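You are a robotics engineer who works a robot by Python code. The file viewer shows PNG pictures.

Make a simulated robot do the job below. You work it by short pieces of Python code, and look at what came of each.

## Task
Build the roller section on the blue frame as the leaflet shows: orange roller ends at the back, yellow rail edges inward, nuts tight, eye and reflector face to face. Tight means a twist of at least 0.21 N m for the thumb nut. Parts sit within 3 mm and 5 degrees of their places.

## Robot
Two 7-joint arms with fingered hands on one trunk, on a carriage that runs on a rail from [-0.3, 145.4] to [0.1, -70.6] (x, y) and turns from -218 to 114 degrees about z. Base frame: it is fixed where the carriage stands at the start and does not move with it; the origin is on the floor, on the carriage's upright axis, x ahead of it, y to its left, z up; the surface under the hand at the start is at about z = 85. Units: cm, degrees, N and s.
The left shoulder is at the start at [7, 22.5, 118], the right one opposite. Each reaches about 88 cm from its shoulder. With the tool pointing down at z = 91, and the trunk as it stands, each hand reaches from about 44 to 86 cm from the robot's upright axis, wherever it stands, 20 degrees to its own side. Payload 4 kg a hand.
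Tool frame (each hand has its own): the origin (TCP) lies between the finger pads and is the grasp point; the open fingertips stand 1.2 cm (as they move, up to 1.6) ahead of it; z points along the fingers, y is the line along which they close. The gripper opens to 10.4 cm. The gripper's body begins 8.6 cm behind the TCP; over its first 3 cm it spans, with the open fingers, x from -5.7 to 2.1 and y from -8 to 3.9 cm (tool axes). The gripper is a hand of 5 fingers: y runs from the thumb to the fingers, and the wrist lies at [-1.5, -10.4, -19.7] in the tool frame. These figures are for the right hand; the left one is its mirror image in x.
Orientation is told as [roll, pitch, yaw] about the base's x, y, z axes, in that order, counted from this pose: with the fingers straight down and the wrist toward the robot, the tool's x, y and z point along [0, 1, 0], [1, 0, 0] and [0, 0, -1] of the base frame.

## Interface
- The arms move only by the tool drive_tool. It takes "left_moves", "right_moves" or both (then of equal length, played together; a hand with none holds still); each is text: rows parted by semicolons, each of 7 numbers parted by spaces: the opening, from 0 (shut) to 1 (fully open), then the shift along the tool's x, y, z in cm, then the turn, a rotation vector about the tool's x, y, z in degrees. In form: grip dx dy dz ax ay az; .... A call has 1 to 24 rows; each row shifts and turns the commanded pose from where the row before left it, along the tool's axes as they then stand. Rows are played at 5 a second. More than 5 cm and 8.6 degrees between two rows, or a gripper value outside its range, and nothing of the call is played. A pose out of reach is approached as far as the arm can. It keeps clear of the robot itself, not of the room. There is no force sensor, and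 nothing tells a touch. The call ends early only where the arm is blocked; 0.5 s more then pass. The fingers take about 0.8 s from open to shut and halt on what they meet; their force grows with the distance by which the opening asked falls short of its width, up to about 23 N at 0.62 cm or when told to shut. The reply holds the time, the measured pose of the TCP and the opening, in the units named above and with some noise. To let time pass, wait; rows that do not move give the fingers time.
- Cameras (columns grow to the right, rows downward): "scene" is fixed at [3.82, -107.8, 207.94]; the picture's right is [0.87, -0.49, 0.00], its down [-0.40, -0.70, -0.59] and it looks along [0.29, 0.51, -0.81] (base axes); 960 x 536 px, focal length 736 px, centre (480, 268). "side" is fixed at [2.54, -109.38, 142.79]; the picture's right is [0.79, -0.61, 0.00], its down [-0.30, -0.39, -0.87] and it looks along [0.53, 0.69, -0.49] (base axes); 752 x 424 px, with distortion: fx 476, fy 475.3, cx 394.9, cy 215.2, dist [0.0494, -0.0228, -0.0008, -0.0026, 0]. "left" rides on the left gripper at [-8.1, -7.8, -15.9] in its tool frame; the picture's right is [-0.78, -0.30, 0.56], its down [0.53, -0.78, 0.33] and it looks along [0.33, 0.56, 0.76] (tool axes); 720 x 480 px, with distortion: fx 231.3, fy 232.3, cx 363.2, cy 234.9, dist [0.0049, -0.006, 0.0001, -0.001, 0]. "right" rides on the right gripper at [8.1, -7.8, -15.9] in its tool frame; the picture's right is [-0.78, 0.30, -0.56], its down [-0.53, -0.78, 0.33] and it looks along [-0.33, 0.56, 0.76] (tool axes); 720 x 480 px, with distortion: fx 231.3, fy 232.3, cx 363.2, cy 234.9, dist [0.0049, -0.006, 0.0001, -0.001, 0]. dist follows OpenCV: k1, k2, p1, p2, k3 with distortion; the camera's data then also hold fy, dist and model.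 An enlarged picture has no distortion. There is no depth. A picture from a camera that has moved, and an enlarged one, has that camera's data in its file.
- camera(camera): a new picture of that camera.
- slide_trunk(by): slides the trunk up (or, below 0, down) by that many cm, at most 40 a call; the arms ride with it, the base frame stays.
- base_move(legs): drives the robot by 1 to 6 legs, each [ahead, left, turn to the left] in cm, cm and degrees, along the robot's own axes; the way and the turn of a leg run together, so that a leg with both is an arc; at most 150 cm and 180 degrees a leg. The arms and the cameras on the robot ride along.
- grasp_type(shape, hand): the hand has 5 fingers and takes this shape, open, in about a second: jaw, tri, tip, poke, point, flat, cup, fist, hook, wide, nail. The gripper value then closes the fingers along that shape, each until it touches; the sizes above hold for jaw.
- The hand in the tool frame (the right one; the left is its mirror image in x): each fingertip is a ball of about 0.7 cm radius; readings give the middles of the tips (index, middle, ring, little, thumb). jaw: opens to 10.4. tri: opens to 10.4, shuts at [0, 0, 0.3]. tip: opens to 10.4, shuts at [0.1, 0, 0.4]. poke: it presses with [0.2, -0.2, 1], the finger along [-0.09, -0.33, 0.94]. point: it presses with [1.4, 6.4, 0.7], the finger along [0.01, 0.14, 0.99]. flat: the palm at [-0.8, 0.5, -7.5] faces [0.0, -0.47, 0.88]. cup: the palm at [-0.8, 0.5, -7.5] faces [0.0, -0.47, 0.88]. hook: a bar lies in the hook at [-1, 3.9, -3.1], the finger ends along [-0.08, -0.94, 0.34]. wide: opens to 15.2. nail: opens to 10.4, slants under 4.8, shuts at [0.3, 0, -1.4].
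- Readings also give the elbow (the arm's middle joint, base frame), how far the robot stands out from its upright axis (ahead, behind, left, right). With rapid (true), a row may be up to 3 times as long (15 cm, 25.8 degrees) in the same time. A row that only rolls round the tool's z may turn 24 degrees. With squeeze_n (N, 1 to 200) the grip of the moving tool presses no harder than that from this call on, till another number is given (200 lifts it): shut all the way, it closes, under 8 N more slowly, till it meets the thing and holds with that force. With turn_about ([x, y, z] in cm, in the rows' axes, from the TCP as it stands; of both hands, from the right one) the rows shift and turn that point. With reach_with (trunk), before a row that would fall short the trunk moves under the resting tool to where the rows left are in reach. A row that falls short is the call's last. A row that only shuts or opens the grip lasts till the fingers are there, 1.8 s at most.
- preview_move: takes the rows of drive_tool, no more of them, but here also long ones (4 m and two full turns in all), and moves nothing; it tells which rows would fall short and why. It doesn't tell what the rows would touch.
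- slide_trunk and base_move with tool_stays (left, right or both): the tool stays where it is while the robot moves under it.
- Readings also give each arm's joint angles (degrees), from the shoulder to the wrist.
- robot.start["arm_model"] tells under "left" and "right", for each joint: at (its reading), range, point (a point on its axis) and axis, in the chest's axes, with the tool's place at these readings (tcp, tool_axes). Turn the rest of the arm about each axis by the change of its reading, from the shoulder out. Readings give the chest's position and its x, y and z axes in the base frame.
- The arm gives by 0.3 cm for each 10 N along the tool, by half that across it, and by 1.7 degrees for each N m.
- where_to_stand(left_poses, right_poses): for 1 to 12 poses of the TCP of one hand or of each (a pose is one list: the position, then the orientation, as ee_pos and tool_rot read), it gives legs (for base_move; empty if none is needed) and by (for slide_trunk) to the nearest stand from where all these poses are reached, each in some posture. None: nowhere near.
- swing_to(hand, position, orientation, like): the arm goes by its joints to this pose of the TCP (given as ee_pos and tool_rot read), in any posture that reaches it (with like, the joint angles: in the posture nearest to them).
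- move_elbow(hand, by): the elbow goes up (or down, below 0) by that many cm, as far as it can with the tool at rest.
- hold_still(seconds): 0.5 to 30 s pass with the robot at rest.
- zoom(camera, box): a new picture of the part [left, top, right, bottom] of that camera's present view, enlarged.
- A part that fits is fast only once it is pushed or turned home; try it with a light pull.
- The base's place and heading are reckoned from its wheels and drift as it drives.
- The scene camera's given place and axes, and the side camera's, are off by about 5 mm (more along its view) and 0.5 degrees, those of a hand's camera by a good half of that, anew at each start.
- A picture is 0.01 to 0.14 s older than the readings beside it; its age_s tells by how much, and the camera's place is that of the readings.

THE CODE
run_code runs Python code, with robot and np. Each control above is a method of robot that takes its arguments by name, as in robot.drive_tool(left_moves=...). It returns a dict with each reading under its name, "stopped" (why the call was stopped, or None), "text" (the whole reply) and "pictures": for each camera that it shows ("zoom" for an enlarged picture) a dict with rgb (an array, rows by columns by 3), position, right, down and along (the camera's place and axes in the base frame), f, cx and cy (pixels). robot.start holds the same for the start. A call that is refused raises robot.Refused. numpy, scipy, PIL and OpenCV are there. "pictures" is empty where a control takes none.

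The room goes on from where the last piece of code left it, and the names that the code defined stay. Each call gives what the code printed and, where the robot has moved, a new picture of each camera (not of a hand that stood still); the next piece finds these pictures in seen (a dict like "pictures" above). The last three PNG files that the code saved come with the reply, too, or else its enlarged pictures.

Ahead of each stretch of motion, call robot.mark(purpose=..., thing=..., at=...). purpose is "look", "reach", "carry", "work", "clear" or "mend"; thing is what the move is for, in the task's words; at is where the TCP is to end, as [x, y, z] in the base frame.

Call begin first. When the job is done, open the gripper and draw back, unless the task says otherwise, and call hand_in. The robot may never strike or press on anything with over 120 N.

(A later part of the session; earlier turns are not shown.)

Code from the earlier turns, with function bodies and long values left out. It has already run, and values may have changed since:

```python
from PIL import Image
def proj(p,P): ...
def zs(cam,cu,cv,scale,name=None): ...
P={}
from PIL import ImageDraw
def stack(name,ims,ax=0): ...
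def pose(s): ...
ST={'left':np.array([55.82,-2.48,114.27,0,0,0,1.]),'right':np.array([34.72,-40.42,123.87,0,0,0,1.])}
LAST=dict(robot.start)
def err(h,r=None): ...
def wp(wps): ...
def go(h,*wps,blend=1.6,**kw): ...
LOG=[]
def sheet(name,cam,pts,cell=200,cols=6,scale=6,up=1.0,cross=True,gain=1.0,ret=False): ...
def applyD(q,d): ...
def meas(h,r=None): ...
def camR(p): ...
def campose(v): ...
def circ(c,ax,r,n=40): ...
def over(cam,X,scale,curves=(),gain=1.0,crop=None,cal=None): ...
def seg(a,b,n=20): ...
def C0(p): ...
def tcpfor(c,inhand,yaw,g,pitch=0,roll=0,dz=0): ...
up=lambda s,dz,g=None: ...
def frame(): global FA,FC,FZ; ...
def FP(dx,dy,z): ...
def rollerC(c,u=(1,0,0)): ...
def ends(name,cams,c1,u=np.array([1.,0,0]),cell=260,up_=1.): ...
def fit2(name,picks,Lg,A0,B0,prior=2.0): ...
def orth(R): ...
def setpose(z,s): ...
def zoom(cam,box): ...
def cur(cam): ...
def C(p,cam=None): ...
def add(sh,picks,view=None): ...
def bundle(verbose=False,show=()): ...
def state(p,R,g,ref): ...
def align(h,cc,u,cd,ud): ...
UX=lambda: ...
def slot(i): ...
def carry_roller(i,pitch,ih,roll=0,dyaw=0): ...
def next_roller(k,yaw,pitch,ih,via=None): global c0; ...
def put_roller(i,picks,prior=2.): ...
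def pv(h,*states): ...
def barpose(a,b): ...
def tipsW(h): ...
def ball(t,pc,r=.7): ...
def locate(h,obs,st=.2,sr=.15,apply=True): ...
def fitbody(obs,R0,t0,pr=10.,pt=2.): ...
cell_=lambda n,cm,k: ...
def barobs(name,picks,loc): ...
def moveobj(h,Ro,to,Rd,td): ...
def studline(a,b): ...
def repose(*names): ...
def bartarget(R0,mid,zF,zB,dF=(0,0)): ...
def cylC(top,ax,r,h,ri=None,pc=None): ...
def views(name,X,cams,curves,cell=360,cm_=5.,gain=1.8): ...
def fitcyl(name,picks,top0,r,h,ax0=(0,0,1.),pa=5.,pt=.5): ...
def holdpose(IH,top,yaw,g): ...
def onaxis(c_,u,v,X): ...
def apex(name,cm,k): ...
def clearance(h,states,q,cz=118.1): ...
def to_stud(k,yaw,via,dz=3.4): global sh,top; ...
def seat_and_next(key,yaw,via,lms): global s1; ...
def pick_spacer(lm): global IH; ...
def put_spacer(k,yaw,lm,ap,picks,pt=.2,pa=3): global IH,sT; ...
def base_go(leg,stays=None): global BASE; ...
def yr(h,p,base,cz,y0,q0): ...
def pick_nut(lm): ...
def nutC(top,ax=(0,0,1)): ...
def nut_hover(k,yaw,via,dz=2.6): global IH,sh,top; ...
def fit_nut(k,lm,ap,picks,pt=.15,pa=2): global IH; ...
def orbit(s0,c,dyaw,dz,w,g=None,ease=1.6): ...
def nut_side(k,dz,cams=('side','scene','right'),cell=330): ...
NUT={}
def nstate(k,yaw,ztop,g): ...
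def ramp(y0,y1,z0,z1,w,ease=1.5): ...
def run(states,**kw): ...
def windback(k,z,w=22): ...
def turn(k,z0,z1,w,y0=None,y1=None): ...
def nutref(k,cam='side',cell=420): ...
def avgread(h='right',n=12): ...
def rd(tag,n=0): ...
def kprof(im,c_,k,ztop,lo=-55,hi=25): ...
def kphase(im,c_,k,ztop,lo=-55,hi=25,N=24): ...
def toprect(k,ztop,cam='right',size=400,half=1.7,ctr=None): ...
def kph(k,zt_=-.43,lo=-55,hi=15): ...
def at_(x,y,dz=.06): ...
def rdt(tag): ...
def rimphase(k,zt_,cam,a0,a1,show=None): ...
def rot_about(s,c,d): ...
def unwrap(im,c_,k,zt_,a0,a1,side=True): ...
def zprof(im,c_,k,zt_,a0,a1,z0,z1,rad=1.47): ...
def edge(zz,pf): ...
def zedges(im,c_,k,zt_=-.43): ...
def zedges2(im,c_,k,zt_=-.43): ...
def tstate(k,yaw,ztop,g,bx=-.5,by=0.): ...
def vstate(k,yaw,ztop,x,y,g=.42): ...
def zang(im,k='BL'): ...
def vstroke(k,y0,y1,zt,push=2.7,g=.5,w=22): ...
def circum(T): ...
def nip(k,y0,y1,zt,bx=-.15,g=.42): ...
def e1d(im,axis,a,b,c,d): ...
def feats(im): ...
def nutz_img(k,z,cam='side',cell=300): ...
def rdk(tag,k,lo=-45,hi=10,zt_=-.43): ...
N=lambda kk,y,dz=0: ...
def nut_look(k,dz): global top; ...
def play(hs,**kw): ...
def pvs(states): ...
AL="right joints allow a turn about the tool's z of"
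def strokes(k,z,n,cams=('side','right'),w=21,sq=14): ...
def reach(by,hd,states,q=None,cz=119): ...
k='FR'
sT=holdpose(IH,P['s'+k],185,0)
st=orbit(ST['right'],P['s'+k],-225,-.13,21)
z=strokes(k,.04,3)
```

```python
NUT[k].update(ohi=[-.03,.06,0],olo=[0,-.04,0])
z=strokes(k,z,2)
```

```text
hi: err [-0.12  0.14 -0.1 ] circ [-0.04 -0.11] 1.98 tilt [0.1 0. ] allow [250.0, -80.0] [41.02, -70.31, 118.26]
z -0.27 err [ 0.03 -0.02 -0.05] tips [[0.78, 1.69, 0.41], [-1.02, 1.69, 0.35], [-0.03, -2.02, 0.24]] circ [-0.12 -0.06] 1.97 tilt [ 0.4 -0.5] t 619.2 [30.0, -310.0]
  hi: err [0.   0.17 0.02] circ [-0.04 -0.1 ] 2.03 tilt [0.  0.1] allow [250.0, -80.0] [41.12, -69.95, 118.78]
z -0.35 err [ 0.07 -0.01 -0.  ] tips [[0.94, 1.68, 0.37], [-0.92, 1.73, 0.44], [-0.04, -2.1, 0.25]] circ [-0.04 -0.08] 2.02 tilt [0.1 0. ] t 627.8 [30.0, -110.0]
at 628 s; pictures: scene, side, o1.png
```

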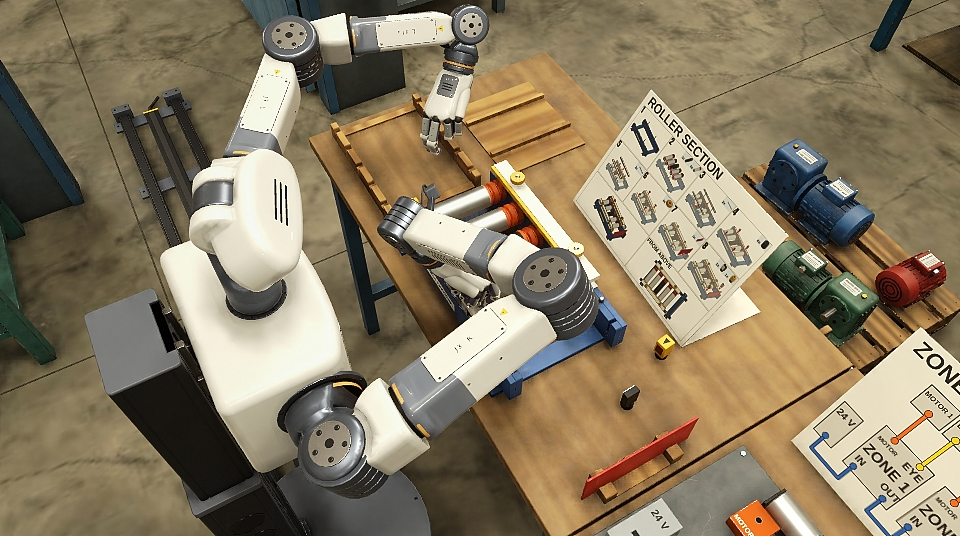

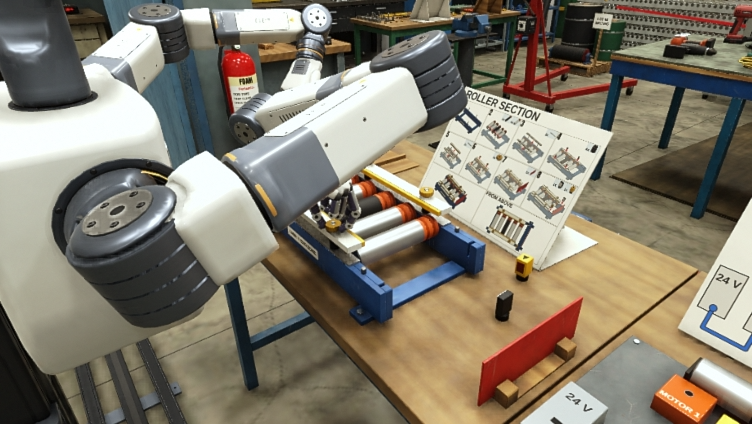

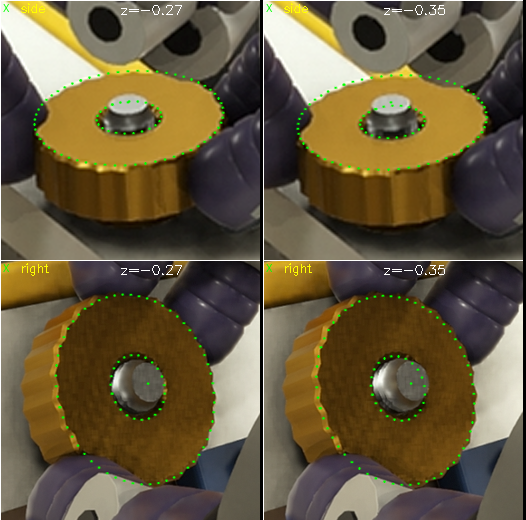

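```python
imA=rdk('before',k,lo=-45,hi=5,zt_=z)
NUT[k].update(hi=160)
z2=strokes(k,z+.02,1)
imB=rdk('after',k,lo=-45,hi=5)
stack('o1',[imA,imB],1); nut_side(k,-.43,cams=('side','right'),cell=400)
```

```text
before yaw -40 disp [0.04 0.06 0.  ] tips [[0.94, 1.68, 0.37], [-0.92, 1.73, 0.44], [-0.04, -2.1, 0.25]] circ [-0.04 -0.08] 2.02 tilt [0.1 0. ] phase -0.55
  hi: err [-0.02 -0.06  0.08] circ [-0.08 -0.05] 1.95 tilt [ 0.2 -0.1] allow [240.0, -110.0] [40.71, -74.39, 118.4]
z -0.40 err [ 0.56  0.47 -0.  ] tips [[0.86, 1.09, 0.23], [-0.88, 1.92, 0.48], [0.33, -1.75, 0.31]] circ [-0.76 -0.08] 2.0 tilt [1.8 1.7] t 636.2 [30.0, -110.0]
after yaw -40 disp [0.72 0.13 0.  ] tips [[0.86, 1.09, 0.23], [-0.88, 1.92, 0.48], [0.33, -1.75, 0.31]] circ [-0.76 -0.08] 2.0 tilt [1.8 1.7] phase -2.37
at 636 s; pictures: scene, right, side, o1.png, g.png
```

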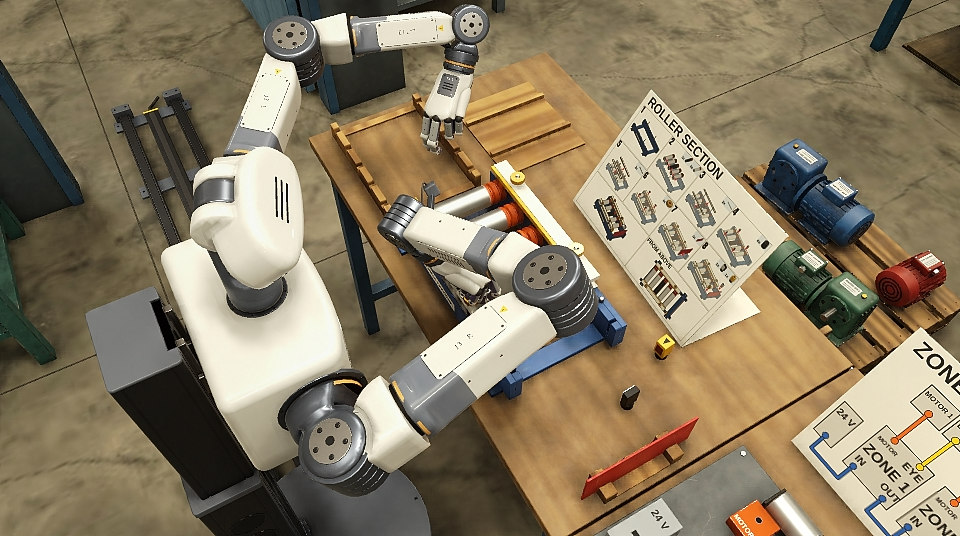

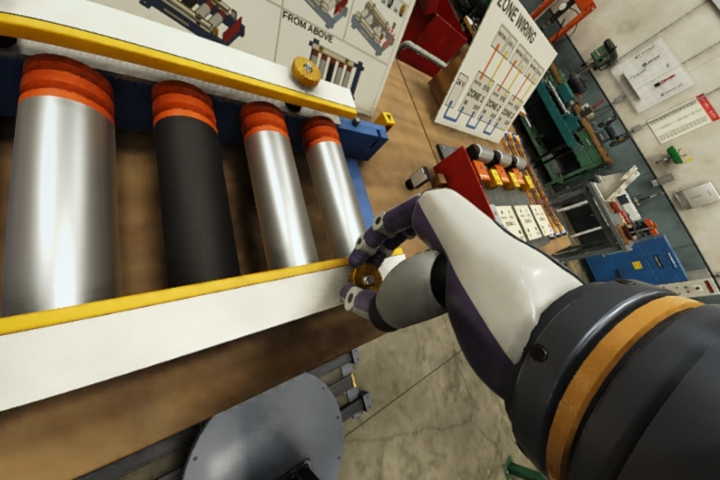

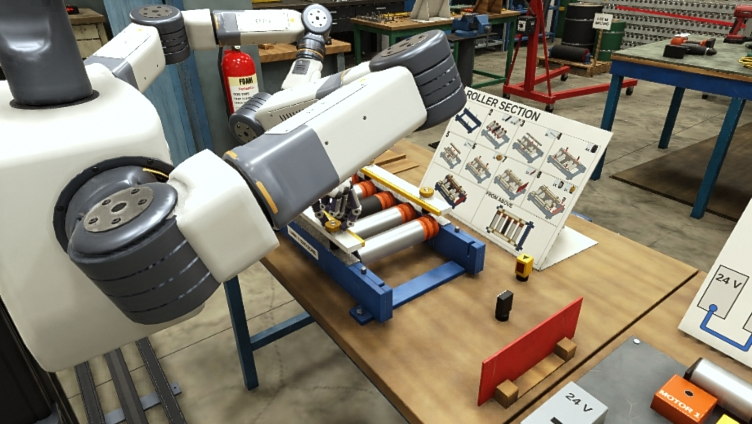

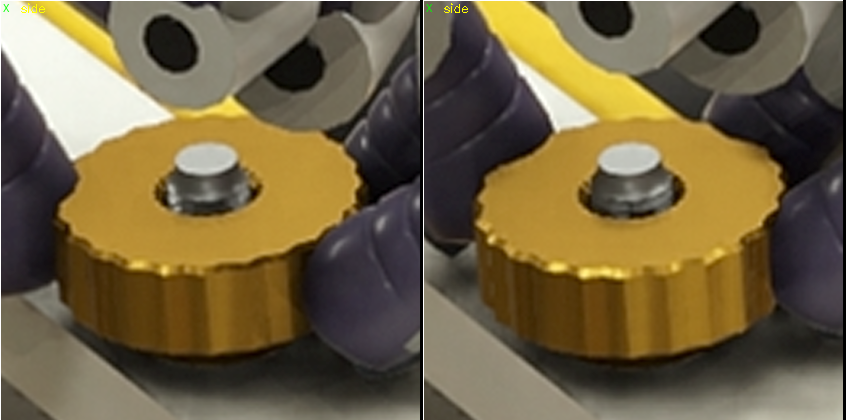

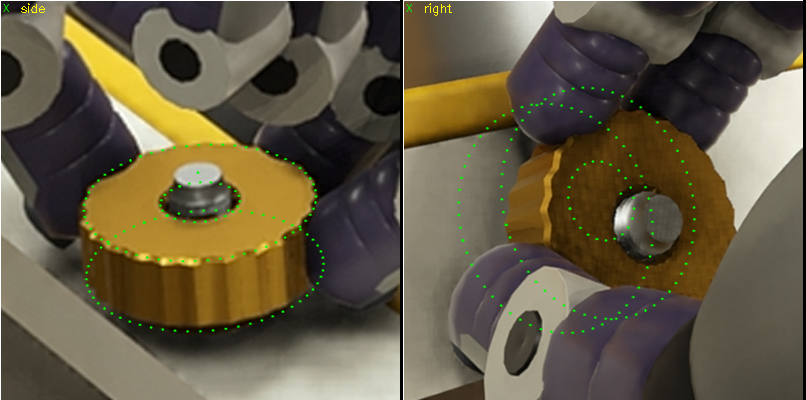

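```python
robot.mark(purpose='work',thing='front right thumb nut',at=[39.7,-41.8,98.1])
zt=-.46
s=ST['right'].copy(); s[6]=.42
run([s]+[tstate(k,y,zt,.42,-.1) for y,_ in ramp(-40,-7,0,0,20)],rep=False); im1=rdk('open',k,hi=5)
```

```text
open yaw -7 disp [-0.1  -0.02  0.03] tips [[0.81, 2.88, 0.33], [-0.87, 2.92, 0.39], [0.17, -2.94, 0.3]] circ [-0.1   0.03] 2.99 tilt [ 0.1 -0.3] phase -1.27
at 638 s; pictures: scene, right, side, 2190_zoom.png
```

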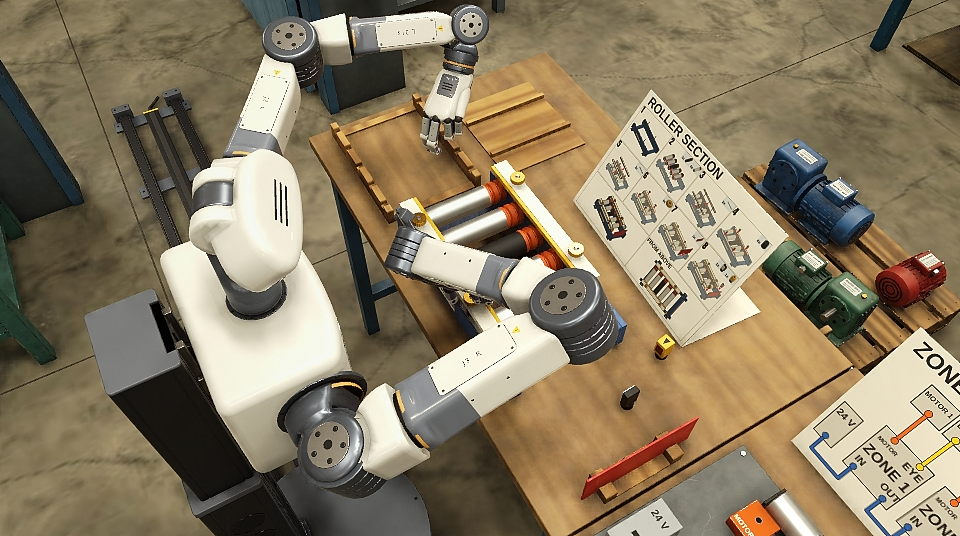

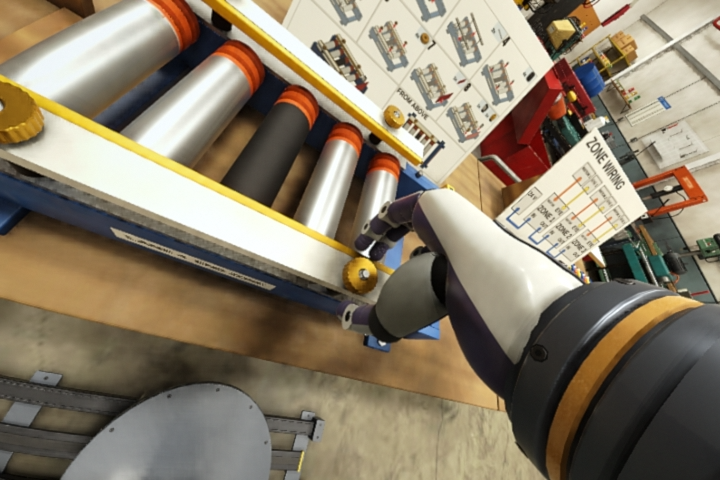

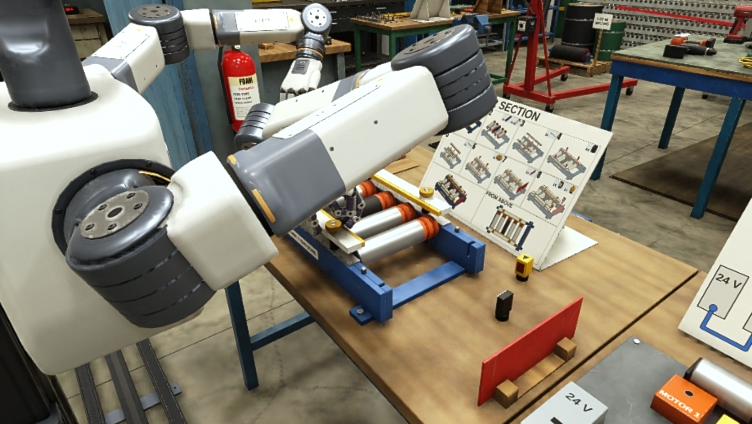

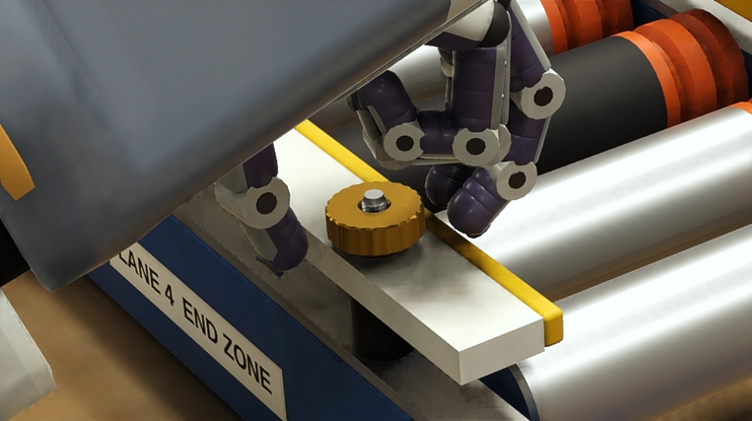

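```python
run([tstate(k,-7,zt,0,-.1)]+[tstate(k,y,zt,0,-.1) for y,_ in ramp(-7,-50,0,0,6)],rep=False,squeeze_n=200); im2=rdk('twist',k)
```

```text
twist yaw -50 disp [ 0.01 -0.2   0.  ] tips [[1.22, 1.15, 0.42], [-0.95, 1.61, 0.28], [-0.39, -1.41, 0.2]] circ [-0.11  0.2 ] 1.64 tilt [-0.3  0.3] phase -3.41
at 642 s; pictures: scene, right, side, 2195_zoom.png
```

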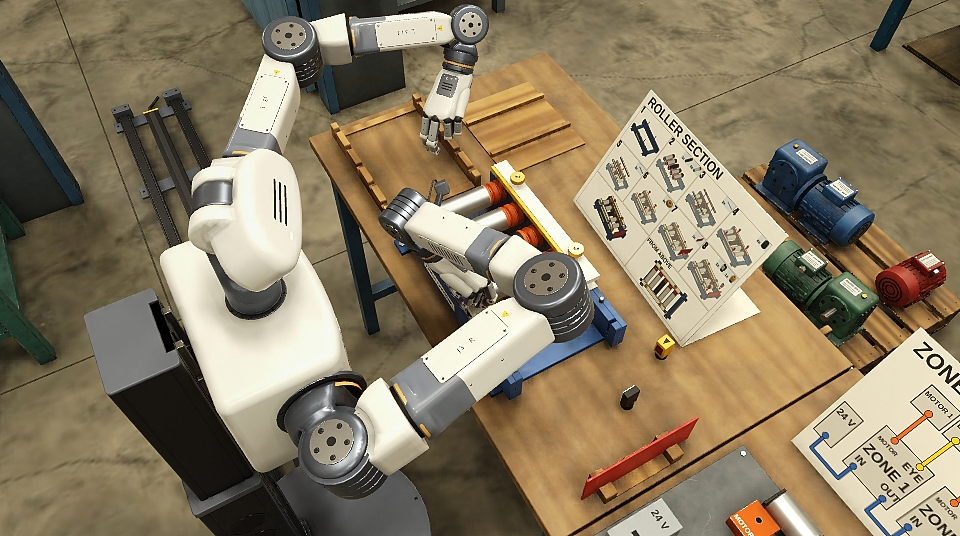

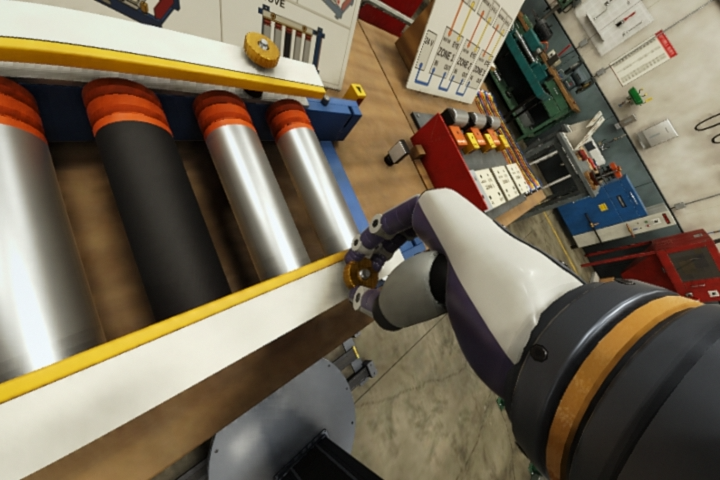

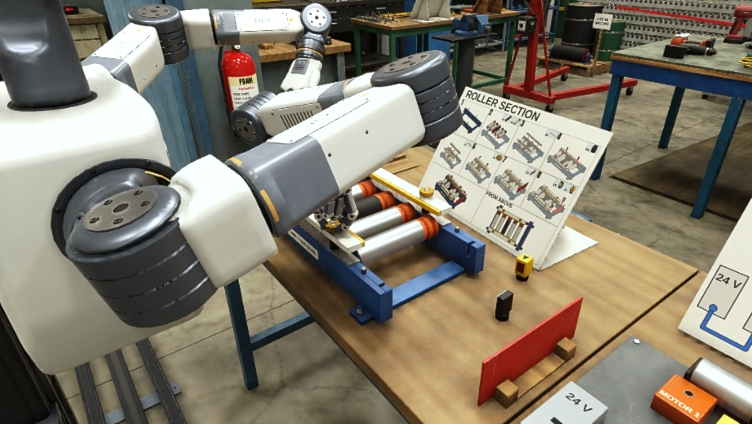

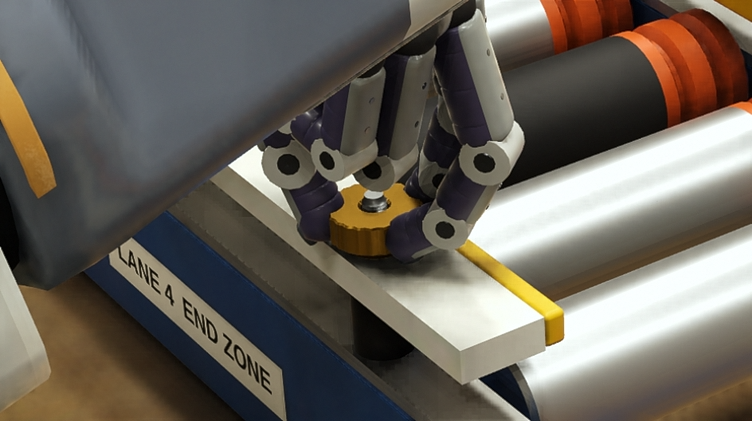

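```python
sheet('lm','right',['sBR','pB','sFR','eye'],cell=300,cols=4,up=1.5)
p_,R_=pose(ST['right']); T=np.array(LAST['right_fingertips'])[[0,1,4]]
Tw=[p_+R_@t for t in T]; print(np.round(Tw,2), P['sFR'])
z=zs('side',*proj(C(cur('side')),P['sFR']-[0,0,.8]),6)
im=Image.fromarray(z['rgb']).resize((z['rgb'].shape[1]*2,z['rgb'].shape[0]*2),Image.BICUBIC); dr=ImageDraw.Draw(im); cz=C(z)
for t in Tw:
    u,v=proj(cz,t)*2; r=2*cz['f']*.7/np.linalg.norm(t-cz['position']); dr.ellipse([u-r,v-r,u+r,v+r],outline=(0,255,0))
u,v=proj(cz,P['sFR'])*2; dr.ellipse([u-2,v-2,u+2,v+2],fill=(255,0,0))
im.crop((450,200,1100,650)).save('ov.png')
```

```text
[[ 41.36 -41.87  97.63]
 [ 39.99 -43.61  97.77]
 [ 38.48 -40.94  97.85]] [ 39.625 -41.813  98.563]
at 642 s; pictures: lm.png, ov.png
```

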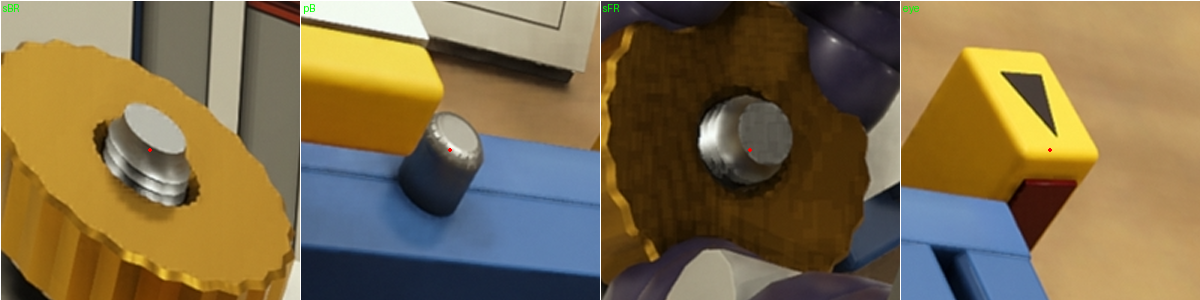

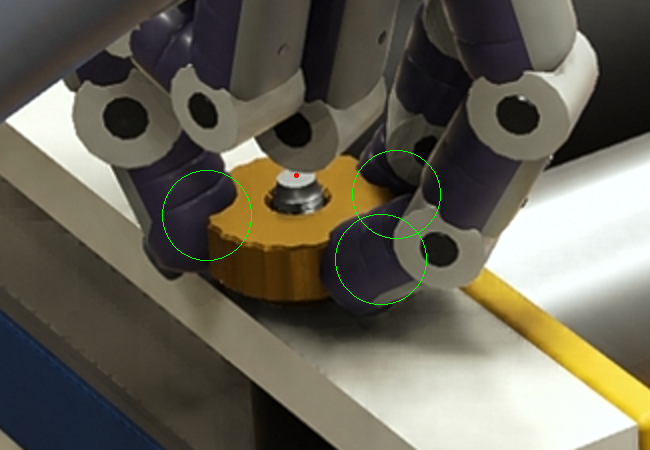

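```python
x=locate('right',[('lm',{'sBR':(157,127),'pB':(457,131),'sFR':(766,133),'eye':(1057,137)})],st=.3,sr=.4,apply=False)
print(NUT['FR'], err('right'))
```

```text
locate right [-0.09  0.09 -0.2   0.12 -0.01 -0.08] res [ 0. -1.  1.  2. -1. -0. -0. -1.]
{'hi': 160, 'lo': -40, 'ohi': [-0.03, 0.06, 0], 'olo': [0, -0.04, 0]} (array([-0.124,  0.161, -0.003]), array([ 0. ,  0. , -0.2]))
at 642 s; pictures: none, as the robot has not moved
```

```python
zt=-.19
s=ST['right'].copy(); s[6]=.42; s[2]+=.27
run([s]+[tstate(k,y,zt,.42,-.1) for y,_ in ramp(-50,-7,0,0,20)],rep=False); im3=rdk('open',k,hi=5)
sheet('lm','right',['sBR','pB','sFR','sFL','plB'],cell=300,cols=4,up=1.5)
stack('cmp',[im1,im2,im3],1)
```

```text
open yaw -7 disp [ 0.09 -0.11 -0.13] tips [[0.83, 2.9, 0.38], [-0.93, 2.84, 0.29], [0.03, -3.11, 0.29]] circ [ 0.05 -0.05] 3.06 tilt [0.  0.2] phase -3.52
at 643 s; pictures: scene, right, side, lm.png, cmp.png
```

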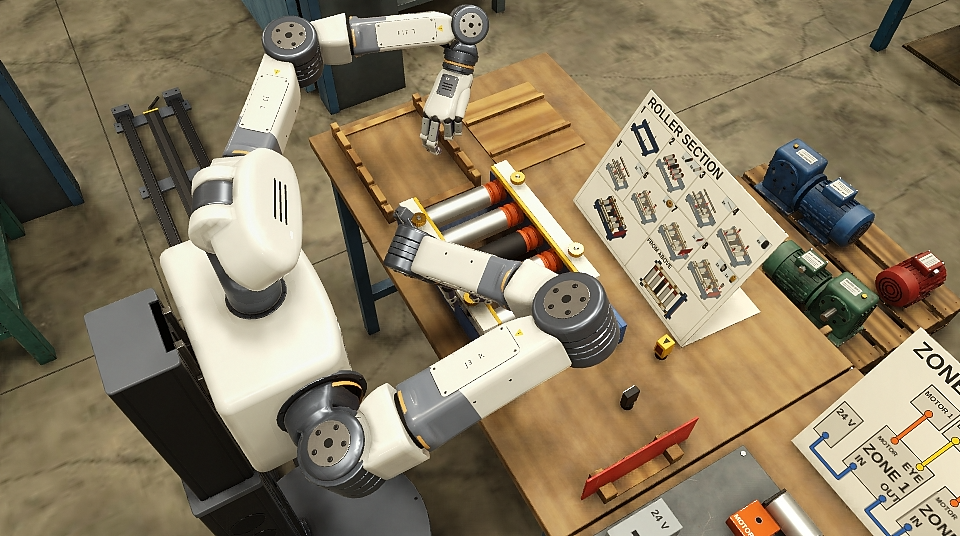

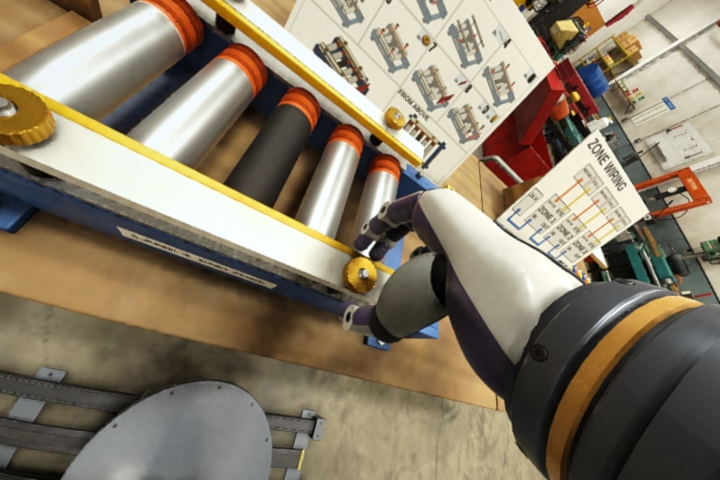

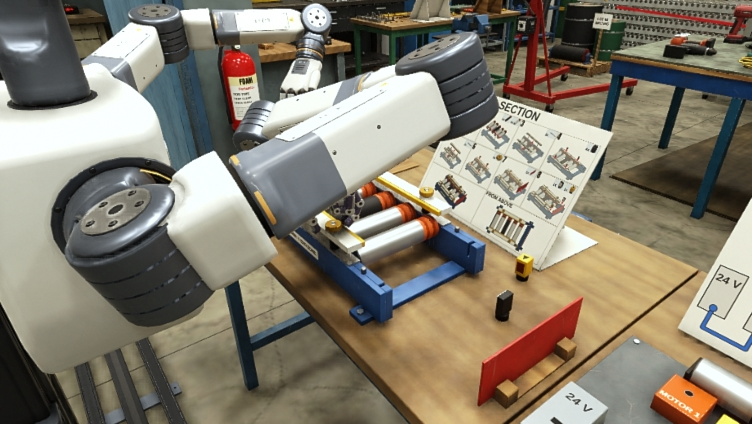

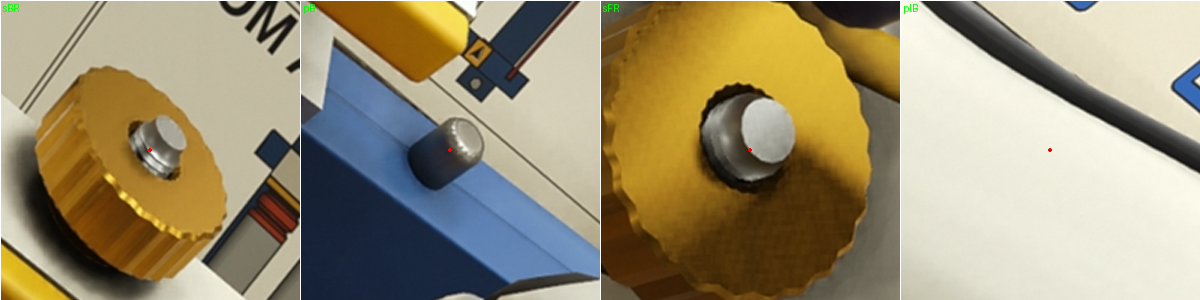

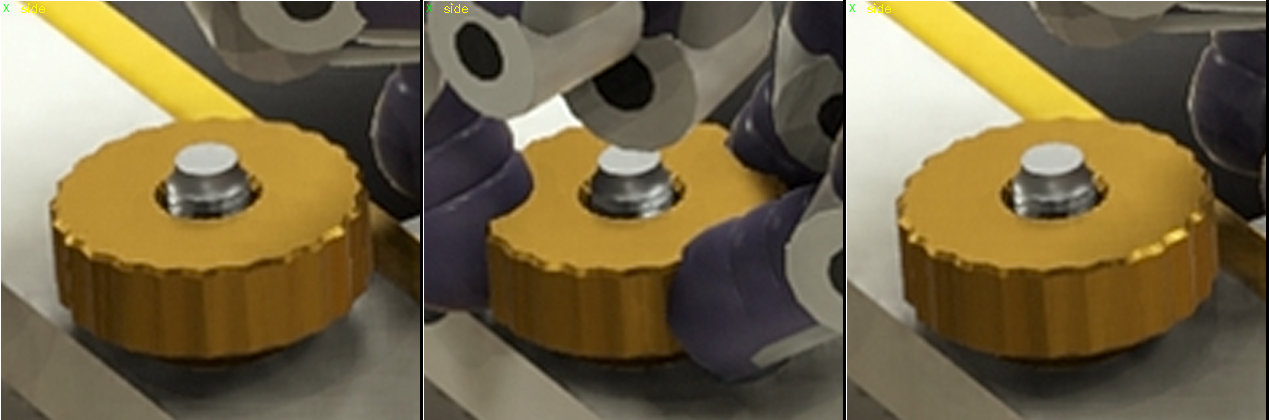

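```python
x=locate('right',[('lm',{'sBR':(169,131),'pB':(464,133),'sFR':(768,130)})],st=.3,sr=.25,apply=False)
print(ST['right'],LAST['right_ee_pos'],LAST['chest position'])
```

```text
locate right [-0.19  0.05 -0.18 -0.03  0.31 -0.  ] res [-1. -1.  1.  2.  1. -1.]
[ 39.603 -41.734  98.323   0.      0.     -7.      0.42 ] [39.5, -41.63, 98.45] [0.22, -45.25, 118.6]
at 643 s; pictures: none, as the robot has not moved
```

```python
NUT['FR']['olo']=[.12,-.10,0]; NUT['FR']['ohi']=[.09,0,0]
zt=-.22
run([tstate(k,-7,zt,0,-.1)]+[tstate(k,y,zt,0,-.1) for y,_ in ramp(-7,-47,0,0,6)],rep=False,squeeze_n=200); im4=rdk('twist',k)
```

```text
twist yaw -47 disp [ 0.09 -0.06  0.07] tips [[0.99, 1.58, 0.32], [-0.98, 1.69, 0.26], [-0.65, -1.93, 0.18]] circ [-0.09 -0.05] 1.96 tilt [-0.2  0.1] phase -4.36
at 646 s; pictures: scene, right, side, 2217_zoom.png
```

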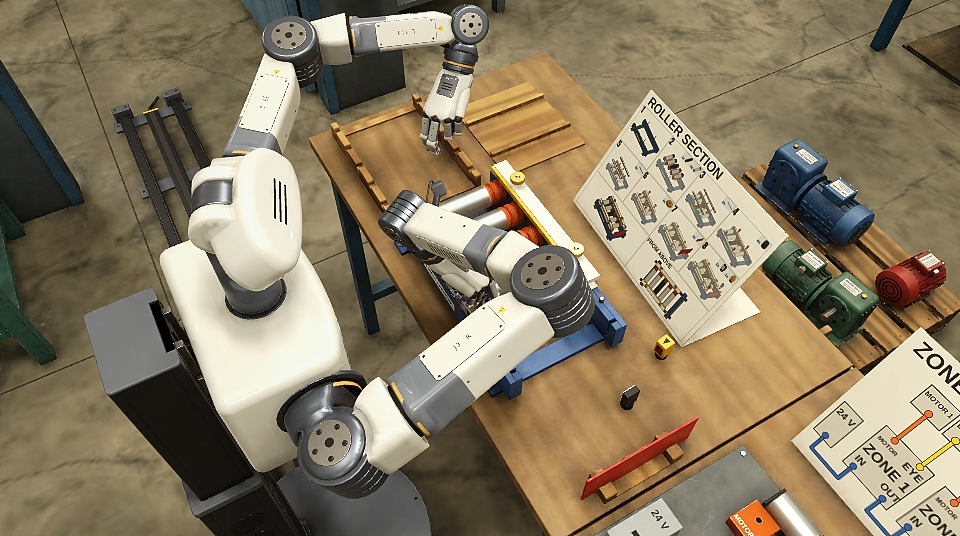

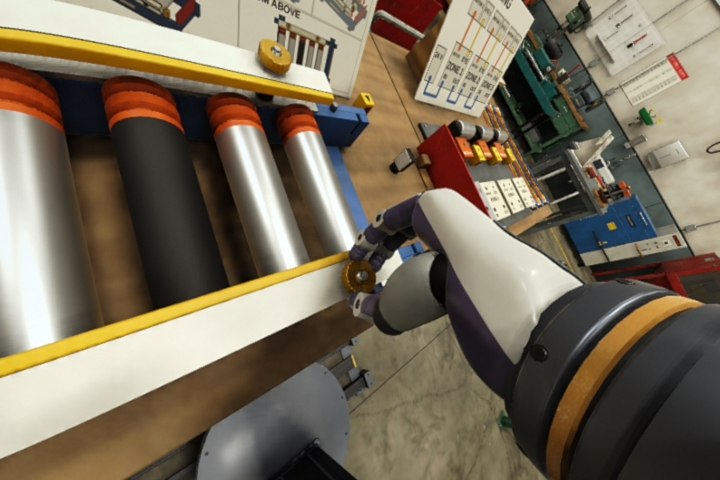

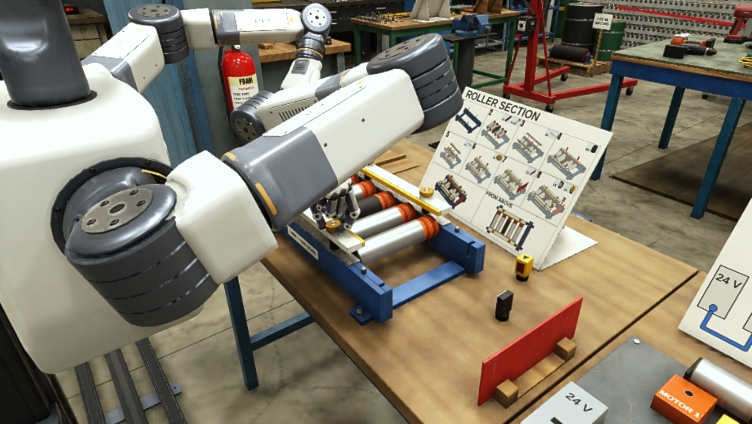

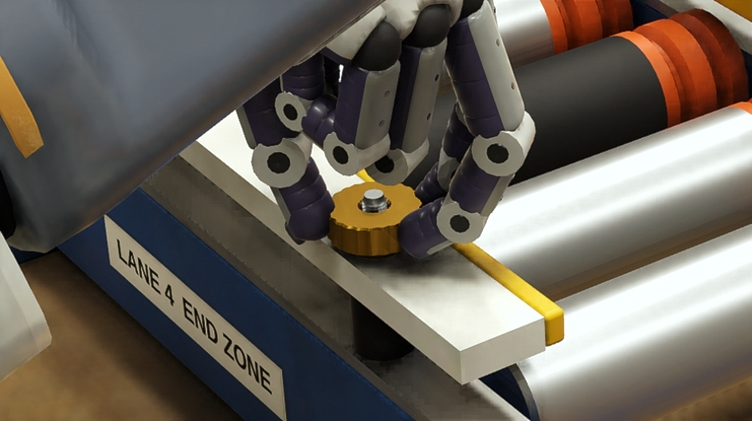

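```python
print(len(LOG), type(LOG[-1]))
def show(i):
    r=LOG[i]
    if isinstance(r,tuple): r=[x for x in r if isinstance(x,dict)][0]
    T=np.array(r['right_fingertips'])[[0,1,4]]; cc,Rr=circum(T)
    print(i,r['time'],r['right_ee_pos'],r['right_tool_rot'],T.round(2).tolist(),round(Rr,2),(np.array(r['chest axes'])[2,:2]*1e3).round(1))
for i in range(len(LOG)-75,len(LOG)):
    try: show(i)
    except Exception as e: print(i,e)
```

```text
1.28, 0.32], [1.38, 0.36, -0.42]] 2.38 [ 2.8 -0.6]
183 466.7 [62.54, -41.63, 101.02] [0.2, 0.3, -53.2] [[0.86, 2.9, 0.36], [-0.89, 2.87, 0.34], [-0.02, -3.1, 0.31]] 3.06 [0.1 0.1]
184 471.6 [45.45, -62.91, 89.02] [0.0, -0.3, 104.5] [[0.86, 2.9, 0.36], [-0.89, 2.87, 0.34], [0.0, -3.03, 0.34]] 3.02 [ 0.  -0.1]
185 472.9 [45.4, -62.9, 86.28] [0.0, -0.3, 105.0] [[0.86, 2.9, 0.36], [-0.89, 2.87, 0.34], [0.0, -3.03, 0.34]] 3.02 [0. 0.]
186 474.7 [45.39, -62.89, 86.31] [0.0, -0.3, 105.0] [[0.93, 1.58, 0.4], [-0.93, 1.74, 0.32], [-0.03, -2.07, 0.26]] 1.99 [-0.1  0.1]
187 479.7 [39.77, -20.22, 101.13] [-0.2, 0.3, -124.8] [[0.91, 1.48, 0.37], [-0.93, 1.74, 0.32], [-0.12, -2.14, 0.26]] 2.0 [0. 0.]
188 480.9 [39.82, -20.57, 99.95] [-3.0, -1.0, -125.2] [[0.91, 1.48, 0.37], [-0.93, 1.74, 0.32], [0.04, -2.07, 0.3]] 1.98 [0.1 0. ]
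189 482.4 [39.67, -20.53, 98.49] [-3.0, -0.9, -125.2] [[0.91, 1.48, 0.37], [-0.93, 1.74, 0.32], [0.04, -2.07, 0.3]] 1.98 [0.  0.5]
190 485.3 [39.47, -20.1, 98.51] [-3.1, -1.1, 66.4] [[0.74, 1.53, 0.42], [-0.93, 1.74, 0.32], [0.11, -2.05, 0.33]] 1.97 [0.2 0.4]
191 489.7 [39.63, -20.2, 98.57] [-0.4, -0.1, -145.4] [[1.02, 1.64, 0.54], [-0.91, 1.75, 0.38], [-0.05, -2.1, 0.22]] 2.02 [-0.2 -0.2]
192 490.8 [39.65, -20.17, 98.55] [-0.3, -0.1, -145.4] [[1.02, 1.64, 0.54], [-0.71, 1.82, 0.34], [0.12, -1.97, 0.3]] 1.96 [-0.2  0. ]
193 492.6 [39.45, -20.16, 98.51] [0.5, -0.4, 95.7] [[0.94, 1.6, 0.41], [-0.71, 1.82, 0.34], [-0.08, -1.98, 0.38]] 1.95 [ 0.7 -0.2]
194 494.2 [39.67, -20.03, 98.67] [0.3, -0.1, 15.1] [[0.84, 1.62, 0.39], [-0.86, 1.69, 0.38], [0.05, -1.97, 0.27]] 1.92 [0.1 0. ]
195 499.3 [39.67, -20.14, 98.42] [0.0, -0.5, -160.3] [[0.87, 1.86, 0.34], [-0.85, 1.87, 0.34], [0.0, -2.0, 0.28]] 2.03 [0.1 0. ]
196 502.8 [39.62, -20.18, 98.45] [0.2, 0.2, -40.1] [[0.84, 1.74, 0.38], [-0.85, 1.81, 0.4], [0.07, -1.85, 0.28]] 1.91 [ 0.2 -0.2]
197 508.3 [39.74, -20.24, 98.33] [0.1, -0.2, -160.3] [[0.84, 1.74, 0.38], [-0.85, 1.81, 0.4], [0.05, -1.95, 0.36]] 1.96 [-0.1 -0.2]
198 509.3 [39.72, -20.27, 98.33] [0.0, -0.2, -160.3] [[0.92, 1.53, 0.34], [-0.85, 1.81, 0.4], [0.05, -2.1, 0.29]] 2.01 [-0.1 -0.2]
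199 512.4 [39.77, -20.03, 98.3] [0.2, 0.1, -40.1] [[0.92, 1.53, 0.34], [-0.85, 1.81, 0.4], [0.01, -1.96, 0.36]] 1.94 [ 0.2 -0.3]
200 517.6 [39.61, -20.45, 98.16] [-0.1, 0.0, -175.3] [[0.92, 1.53, 0.34], [-0.85, 1.81, 0.4], [0.0, -2.27, 0.32]] 2.09 [-0.1 -0.1]
201 520.9 [39.83, -20.04, 98.22] [0.2, 0.1, -40.3] [[0.92, 1.53, 0.34], [-0.79, 1.76, 0.43], [0.03, -1.96, 0.35]] 1.92 [0.4 0.3]
202 526.5 [39.68, -20.38, 98.06] [-0.2, -0.2, -175.2] [[0.92, 1.53, 0.34], [-0.9, 1.71, 0.43], [0.02, -2.11, 0.32]] 1.99 [-0.1 -0.1]
203 529.9 [39.74, -20.04, 98.03] [0.3, -0.3, -40.5] [[0.92, 1.53, 0.34], [-0.9, 1.71, 0.43], [0.15, -2.03, 0.17]] 1.96 [0.7 0.1]
204 535.1 [39.52, -20.37, 98.15] [0.1, -0.3, -175.5] [[0.92, 1.53, 0.34], [-0.89, 1.9, 0.36], [-0.02, -2.19, 0.19]] 2.09 [ 0.  -0.1]
205 538.5 [39.88, -19.58, 98.04] [0.5, 0.1, -40.0] [[0.88, 1.12, 0.24], [-0.89, 1.97, 0.37], [0.2, -1.76, 0.22]] 1.99 [1.7 1. ]
206 540.8 [39.53, -19.96, 97.98] [-0.3, 0.3, -7.1] [[0.89, 2.87, 0.34], [-0.78, 2.93, 0.39], [0.06, -3.04, 0.23]] 3.03 [0.1 0. ]
207 543.7 [39.53, -19.96, 97.91] [0.1, 0.2, -40.0] [[0.87, 1.82, 0.33], [-0.96, 1.94, 0.35], [-0.43, -1.71, 0.23]] 1.92 [0.2 0.2]
208 545.0 [40.32, -20.31, 97.87] [0.2, -0.2, -50.4] [[0.77, 1.08, 0.29], [-0.93, 1.35, 0.24], [1.53, 0.68, -0.59]] 3.97 [ 2.7 -0.5]
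209 547.9 [62.37, -20.08, 100.04] [-0.2, 0.3, -17.1] [[0.78, 2.87, 0.31], [-0.96, 2.91, 0.4], [-0.01, -2.91, 0.28]] 2.97 [ 0.  -0.1]
210 549.3 [62.5, -20.1, 98.0] [-0.1, 0.3, -17.1] [[0.78, 2.87, 0.31], [-0.96, 2.91, 0.4], [-0.01, -2.91, 0.28]] 2.97 [0. 0.]
211 552.1 [62.54, -20.07, 97.99] [0.1, 0.2, -50.1] [[0.94, 1.48, 0.4], [-0.87, 1.7, 0.35], [-0.28, -2.05, 0.39]] 1.94 [0.3 0.6]
212 553.3 [63.3, -20.43, 97.82] [-0.1, -0.2, -61.7] [[0.84, 0.79, 0.19], [-0.88, 1.23, 0.28], [1.39, 0.06, -0.26]] 2.04 [ 2.2 -0.2]
213 555.1 [62.48, -20.11, 97.96] [0.1, 0.0, -15.0] [[0.85, 2.87, 0.39], [-0.9, 2.95, 0.32], [-0.01, -2.96, 0.3]] 3.0 [-0.4 -0.2]
214 558.3 [62.44, -20.13, 97.92] [0.0, 0.0, -42.5] [[1.0, 1.58, 0.42], [-0.78, 1.72, 0.42], [-0.39, -2.01, 0.27]] 1.96 [ 0.3 -0.1]
215 559.6 [63.02, -20.45, 97.79] [0.0, 0.0, -56.4] [[0.7, 1.12, 0.29], [-1.03, 1.32, 0.16], [1.61, 0.09, -0.47]] 2.18 [2.  0.1]
216 560.8 [62.61, -20.34, 101.04] [0.0, 0.3, -56.2] [[0.91, 2.86, 0.42], [-0.88, 2.93, 0.33], [-0.05, -3.11, 0.35]] 3.07 [0. 0.]
217 563.2 [62.66, -43.62, 101.1] [0.0, 0.2, -56.0] [[0.91, 2.86, 0.42], [-0.88, 2.93, 0.33], [-0.05, -2.99, 0.28]] 3.01 [0.  0.8]
218 566.6 [57.04, -60.01, 101.19] [0.4, -0.4, 60.9] [[0.91, 2.86, 0.42], [-0.89, 2.95, 0.4], [-0.05, -2.99, 0.28]] 3.02 [ 0.1 -0.1]
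219 570.1 [51.0, -76.08, 95.74] [-0.2, -0.3, 169.1] [[0.91, 2.86, 0.42], [-0.89, 2.95, 0.4], [-0.05, -2.99, 0.28]] 3.02 [0.3 0.2]
220 571.9 [50.94, -75.9, 88.45] [-0.1, 0.0, 169.0] [[0.91, 2.86, 0.42], [-0.89, 2.95, 0.4], [-0.05, -2.99, 0.28]] 3.02 [0. 0.]
221 573.0 [51.2, -75.96, 86.63] [0.0, 0.0, 169.1] [[0.91, 2.86, 0.42], [-0.89, 2.95, 0.4], [-0.05, -2.99, 0.28]] 3.02 [0. 0.]
222 574.4 [51.19, -75.99, 86.66] [0.0, 0.0, 169.0] [[0.97, 1.7, 0.32], [-0.92, 1.79, 0.42], [-0.03, -2.22, 0.3]] 2.1 [-0.1  0. ]
223 578.3 [39.76, -41.78, 101.23] [0.2, -0.1, -174.9] [[0.87, 1.6, 0.44], [-0.92, 1.79, 0.42], [0.02, -2.05, 0.24]] 1.99 [0.  0.2]
224 579.3 [39.72, -41.83, 101.22] [0.2, -0.1, -175.0] [[0.79, 1.63, 0.44], [-0.92, 1.79, 0.42], [0.02, -2.05, 0.24]] 1.99 [-0.4 -0.1]
225 580.4 [39.75, -42.07, 100.28] [-1.2, -1.1, -175.0] [[0.79, 1.63, 0.44], [-0.92, 1.79, 0.42], [0.02, -2.05, 0.24]] 1.99 [-0.1  0. ]
226 581.9 [39.66, -41.97, 98.95] [-1.3, -1.1, -175.0] [[0.79, 1.63, 0.44], [-0.92, 1.79, 0.42], [-0.1, -2.08, 0.31]] 2.0 [0.4 0.3]
227 585.0 [39.65, -41.64, 98.75] [-1.3, -1.1, -40.0] [[1.09, 1.61, 0.32], [-0.97, 1.78, 0.26], [0.05, -1.91, 0.18]] 1.96 [ 0.5 -0.2]
228 590.2 [39.58, -41.91, 98.7] [0.2, -0.4, -174.9] [[0.91, 1.45, 0.42], [-0.96, 1.81, 0.41], [-0.05, -2.37, 0.29]] 2.14 [-0.2 -0.1]
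229 593.4 [40.02, -41.49, 98.6] [0.3, 0.1, -40.0] [[0.91, 1.45, 0.42], [-0.96, 1.81, 0.41], [0.0, -1.99, 0.28]] 1.96 [0.6 0.1]
230 598.7 [39.57, -41.87, 98.53] [-0.1, -0.1, -174.9] [[0.88, 1.57, 0.34], [-0.96, 1.81, 0.41], [-0.02, -2.02, 0.34]] 1.99 [ 0.3 -0.2]
231 602.1 [39.89, -41.64, 98.49] [0.1, 0.0, -39.7] [[0.88, 1.57, 0.34], [-0.96, 1.81, 0.41], [0.1, -1.8, 0.28]] 1.89 [0.4 0.2]
232 607.4 [39.64, -42.08, 98.43] [-0.1, -0.4, -174.9] [[0.88, 1.57, 0.34], [-0.78, 1.86, 0.39], [0.02, -2.2, 0.37]] 2.07 [ 0.  -0.1]
233 610.7 [39.77, -41.58, 98.38] [0.3, 0.1, -40.1] [[0.79, 1.6, 0.31], [-0.9, 1.84, 0.35], [-0.01, -2.03, 0.22]] 1.99 [0.5 0. ]
234 615.9 [39.52, -41.76, 98.24] [0.1, -0.1, -175.2] [[0.78, 1.69, 0.41], [-0.9, 1.67, 0.4], [-0.04, -2.09, 0.33]] 1.98 [0.1 0. ]
235 619.2 [39.73, -41.74, 98.21] [0.0, 0.0, -39.9] [[0.78, 1.69, 0.41], [-1.02, 1.69, 0.35], [-0.03, -2.02, 0.24]] 1.97 [ 0.4 -0.5]
236 624.4 [39.64, -41.73, 98.28] [-0.2, 0.0, -175.0] [[0.94, 1.68, 0.37], [-0.92, 1.73, 0.44], [-0.04, -2.13, 0.32]] 2.03 [0.  0.1]
237 627.8 [39.77, -41.73, 98.18] [0.1, 0.0, -40.0] [[0.94, 1.68, 0.37], [-0.92, 1.73, 0.44], [-0.04, -2.1, 0.25]] 2.02 [0.1 0. ]
238 633.2 [39.55, -41.96, 98.28] [0.1, -0.2, 159.8] [[0.91, 1.63, 0.38], [-0.83, 1.75, 0.39], [-0.04, -2.0, 0.32]] 1.95 [ 0.2 -0.1]
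239 636.2 [40.26, -41.25, 98.13] [0.8, -0.2, -39.8] [[0.86, 1.09, 0.23], [-0.88, 1.92, 0.48], [0.33, -1.75, 0.31]] 2.0 [1.8 1.7]
240 638.4 [39.57, -41.83, 98.02] [-0.3, -0.1, -7.2] [[0.81, 2.88, 0.33], [-0.87, 2.92, 0.39], [0.17, -2.94, 0.3]] 2.99 [ 0.1 -0.3]
241 641.5 [39.56, -41.61, 98.05] [0.0, 0.0, -50.2] [[1.22, 1.15, 0.42], [-0.95, 1.61, 0.28], [-0.39, -1.41, 0.2]] 1.64 [-0.3  0.3]
242 643.0 [39.5, -41.63, 98.45] [0.0, 0.4, -7.0] [[0.83, 2.9, 0.38], [-0.93, 2.84, 0.29], [0.03, -3.11, 0.29]] 3.06 [0.  0.2]
243 645.5 [39.82, -41.72, 98.22] [0.0, -0.2, -46.8] [[0.99, 1.58, 0.32], [-0.98, 1.69, 0.26], [-0.65, -1.93, 0.18]] 1.96 [-0.2  0.1]
at 646 s; pictures: none, as the robot has not moved
```

```python
run([tstate(k,y,zt,0,-.1) for y in (-50,-53)],rep=False); im5=rdk('twist',k)
stack('cmp',[im3,im4,im5],1)
```

```text
twist yaw -53 disp [-0.05 -0.12  0.09] tips [[0.9, 1.67, 0.36], [-0.98, 1.69, 0.26], [-0.39, -1.88, 0.27]] circ [-0.06  0.01] 1.92 tilt [-0.4  0.1] phase 3.28
at 646 s; pictures: scene, right, side, cmp.png
```

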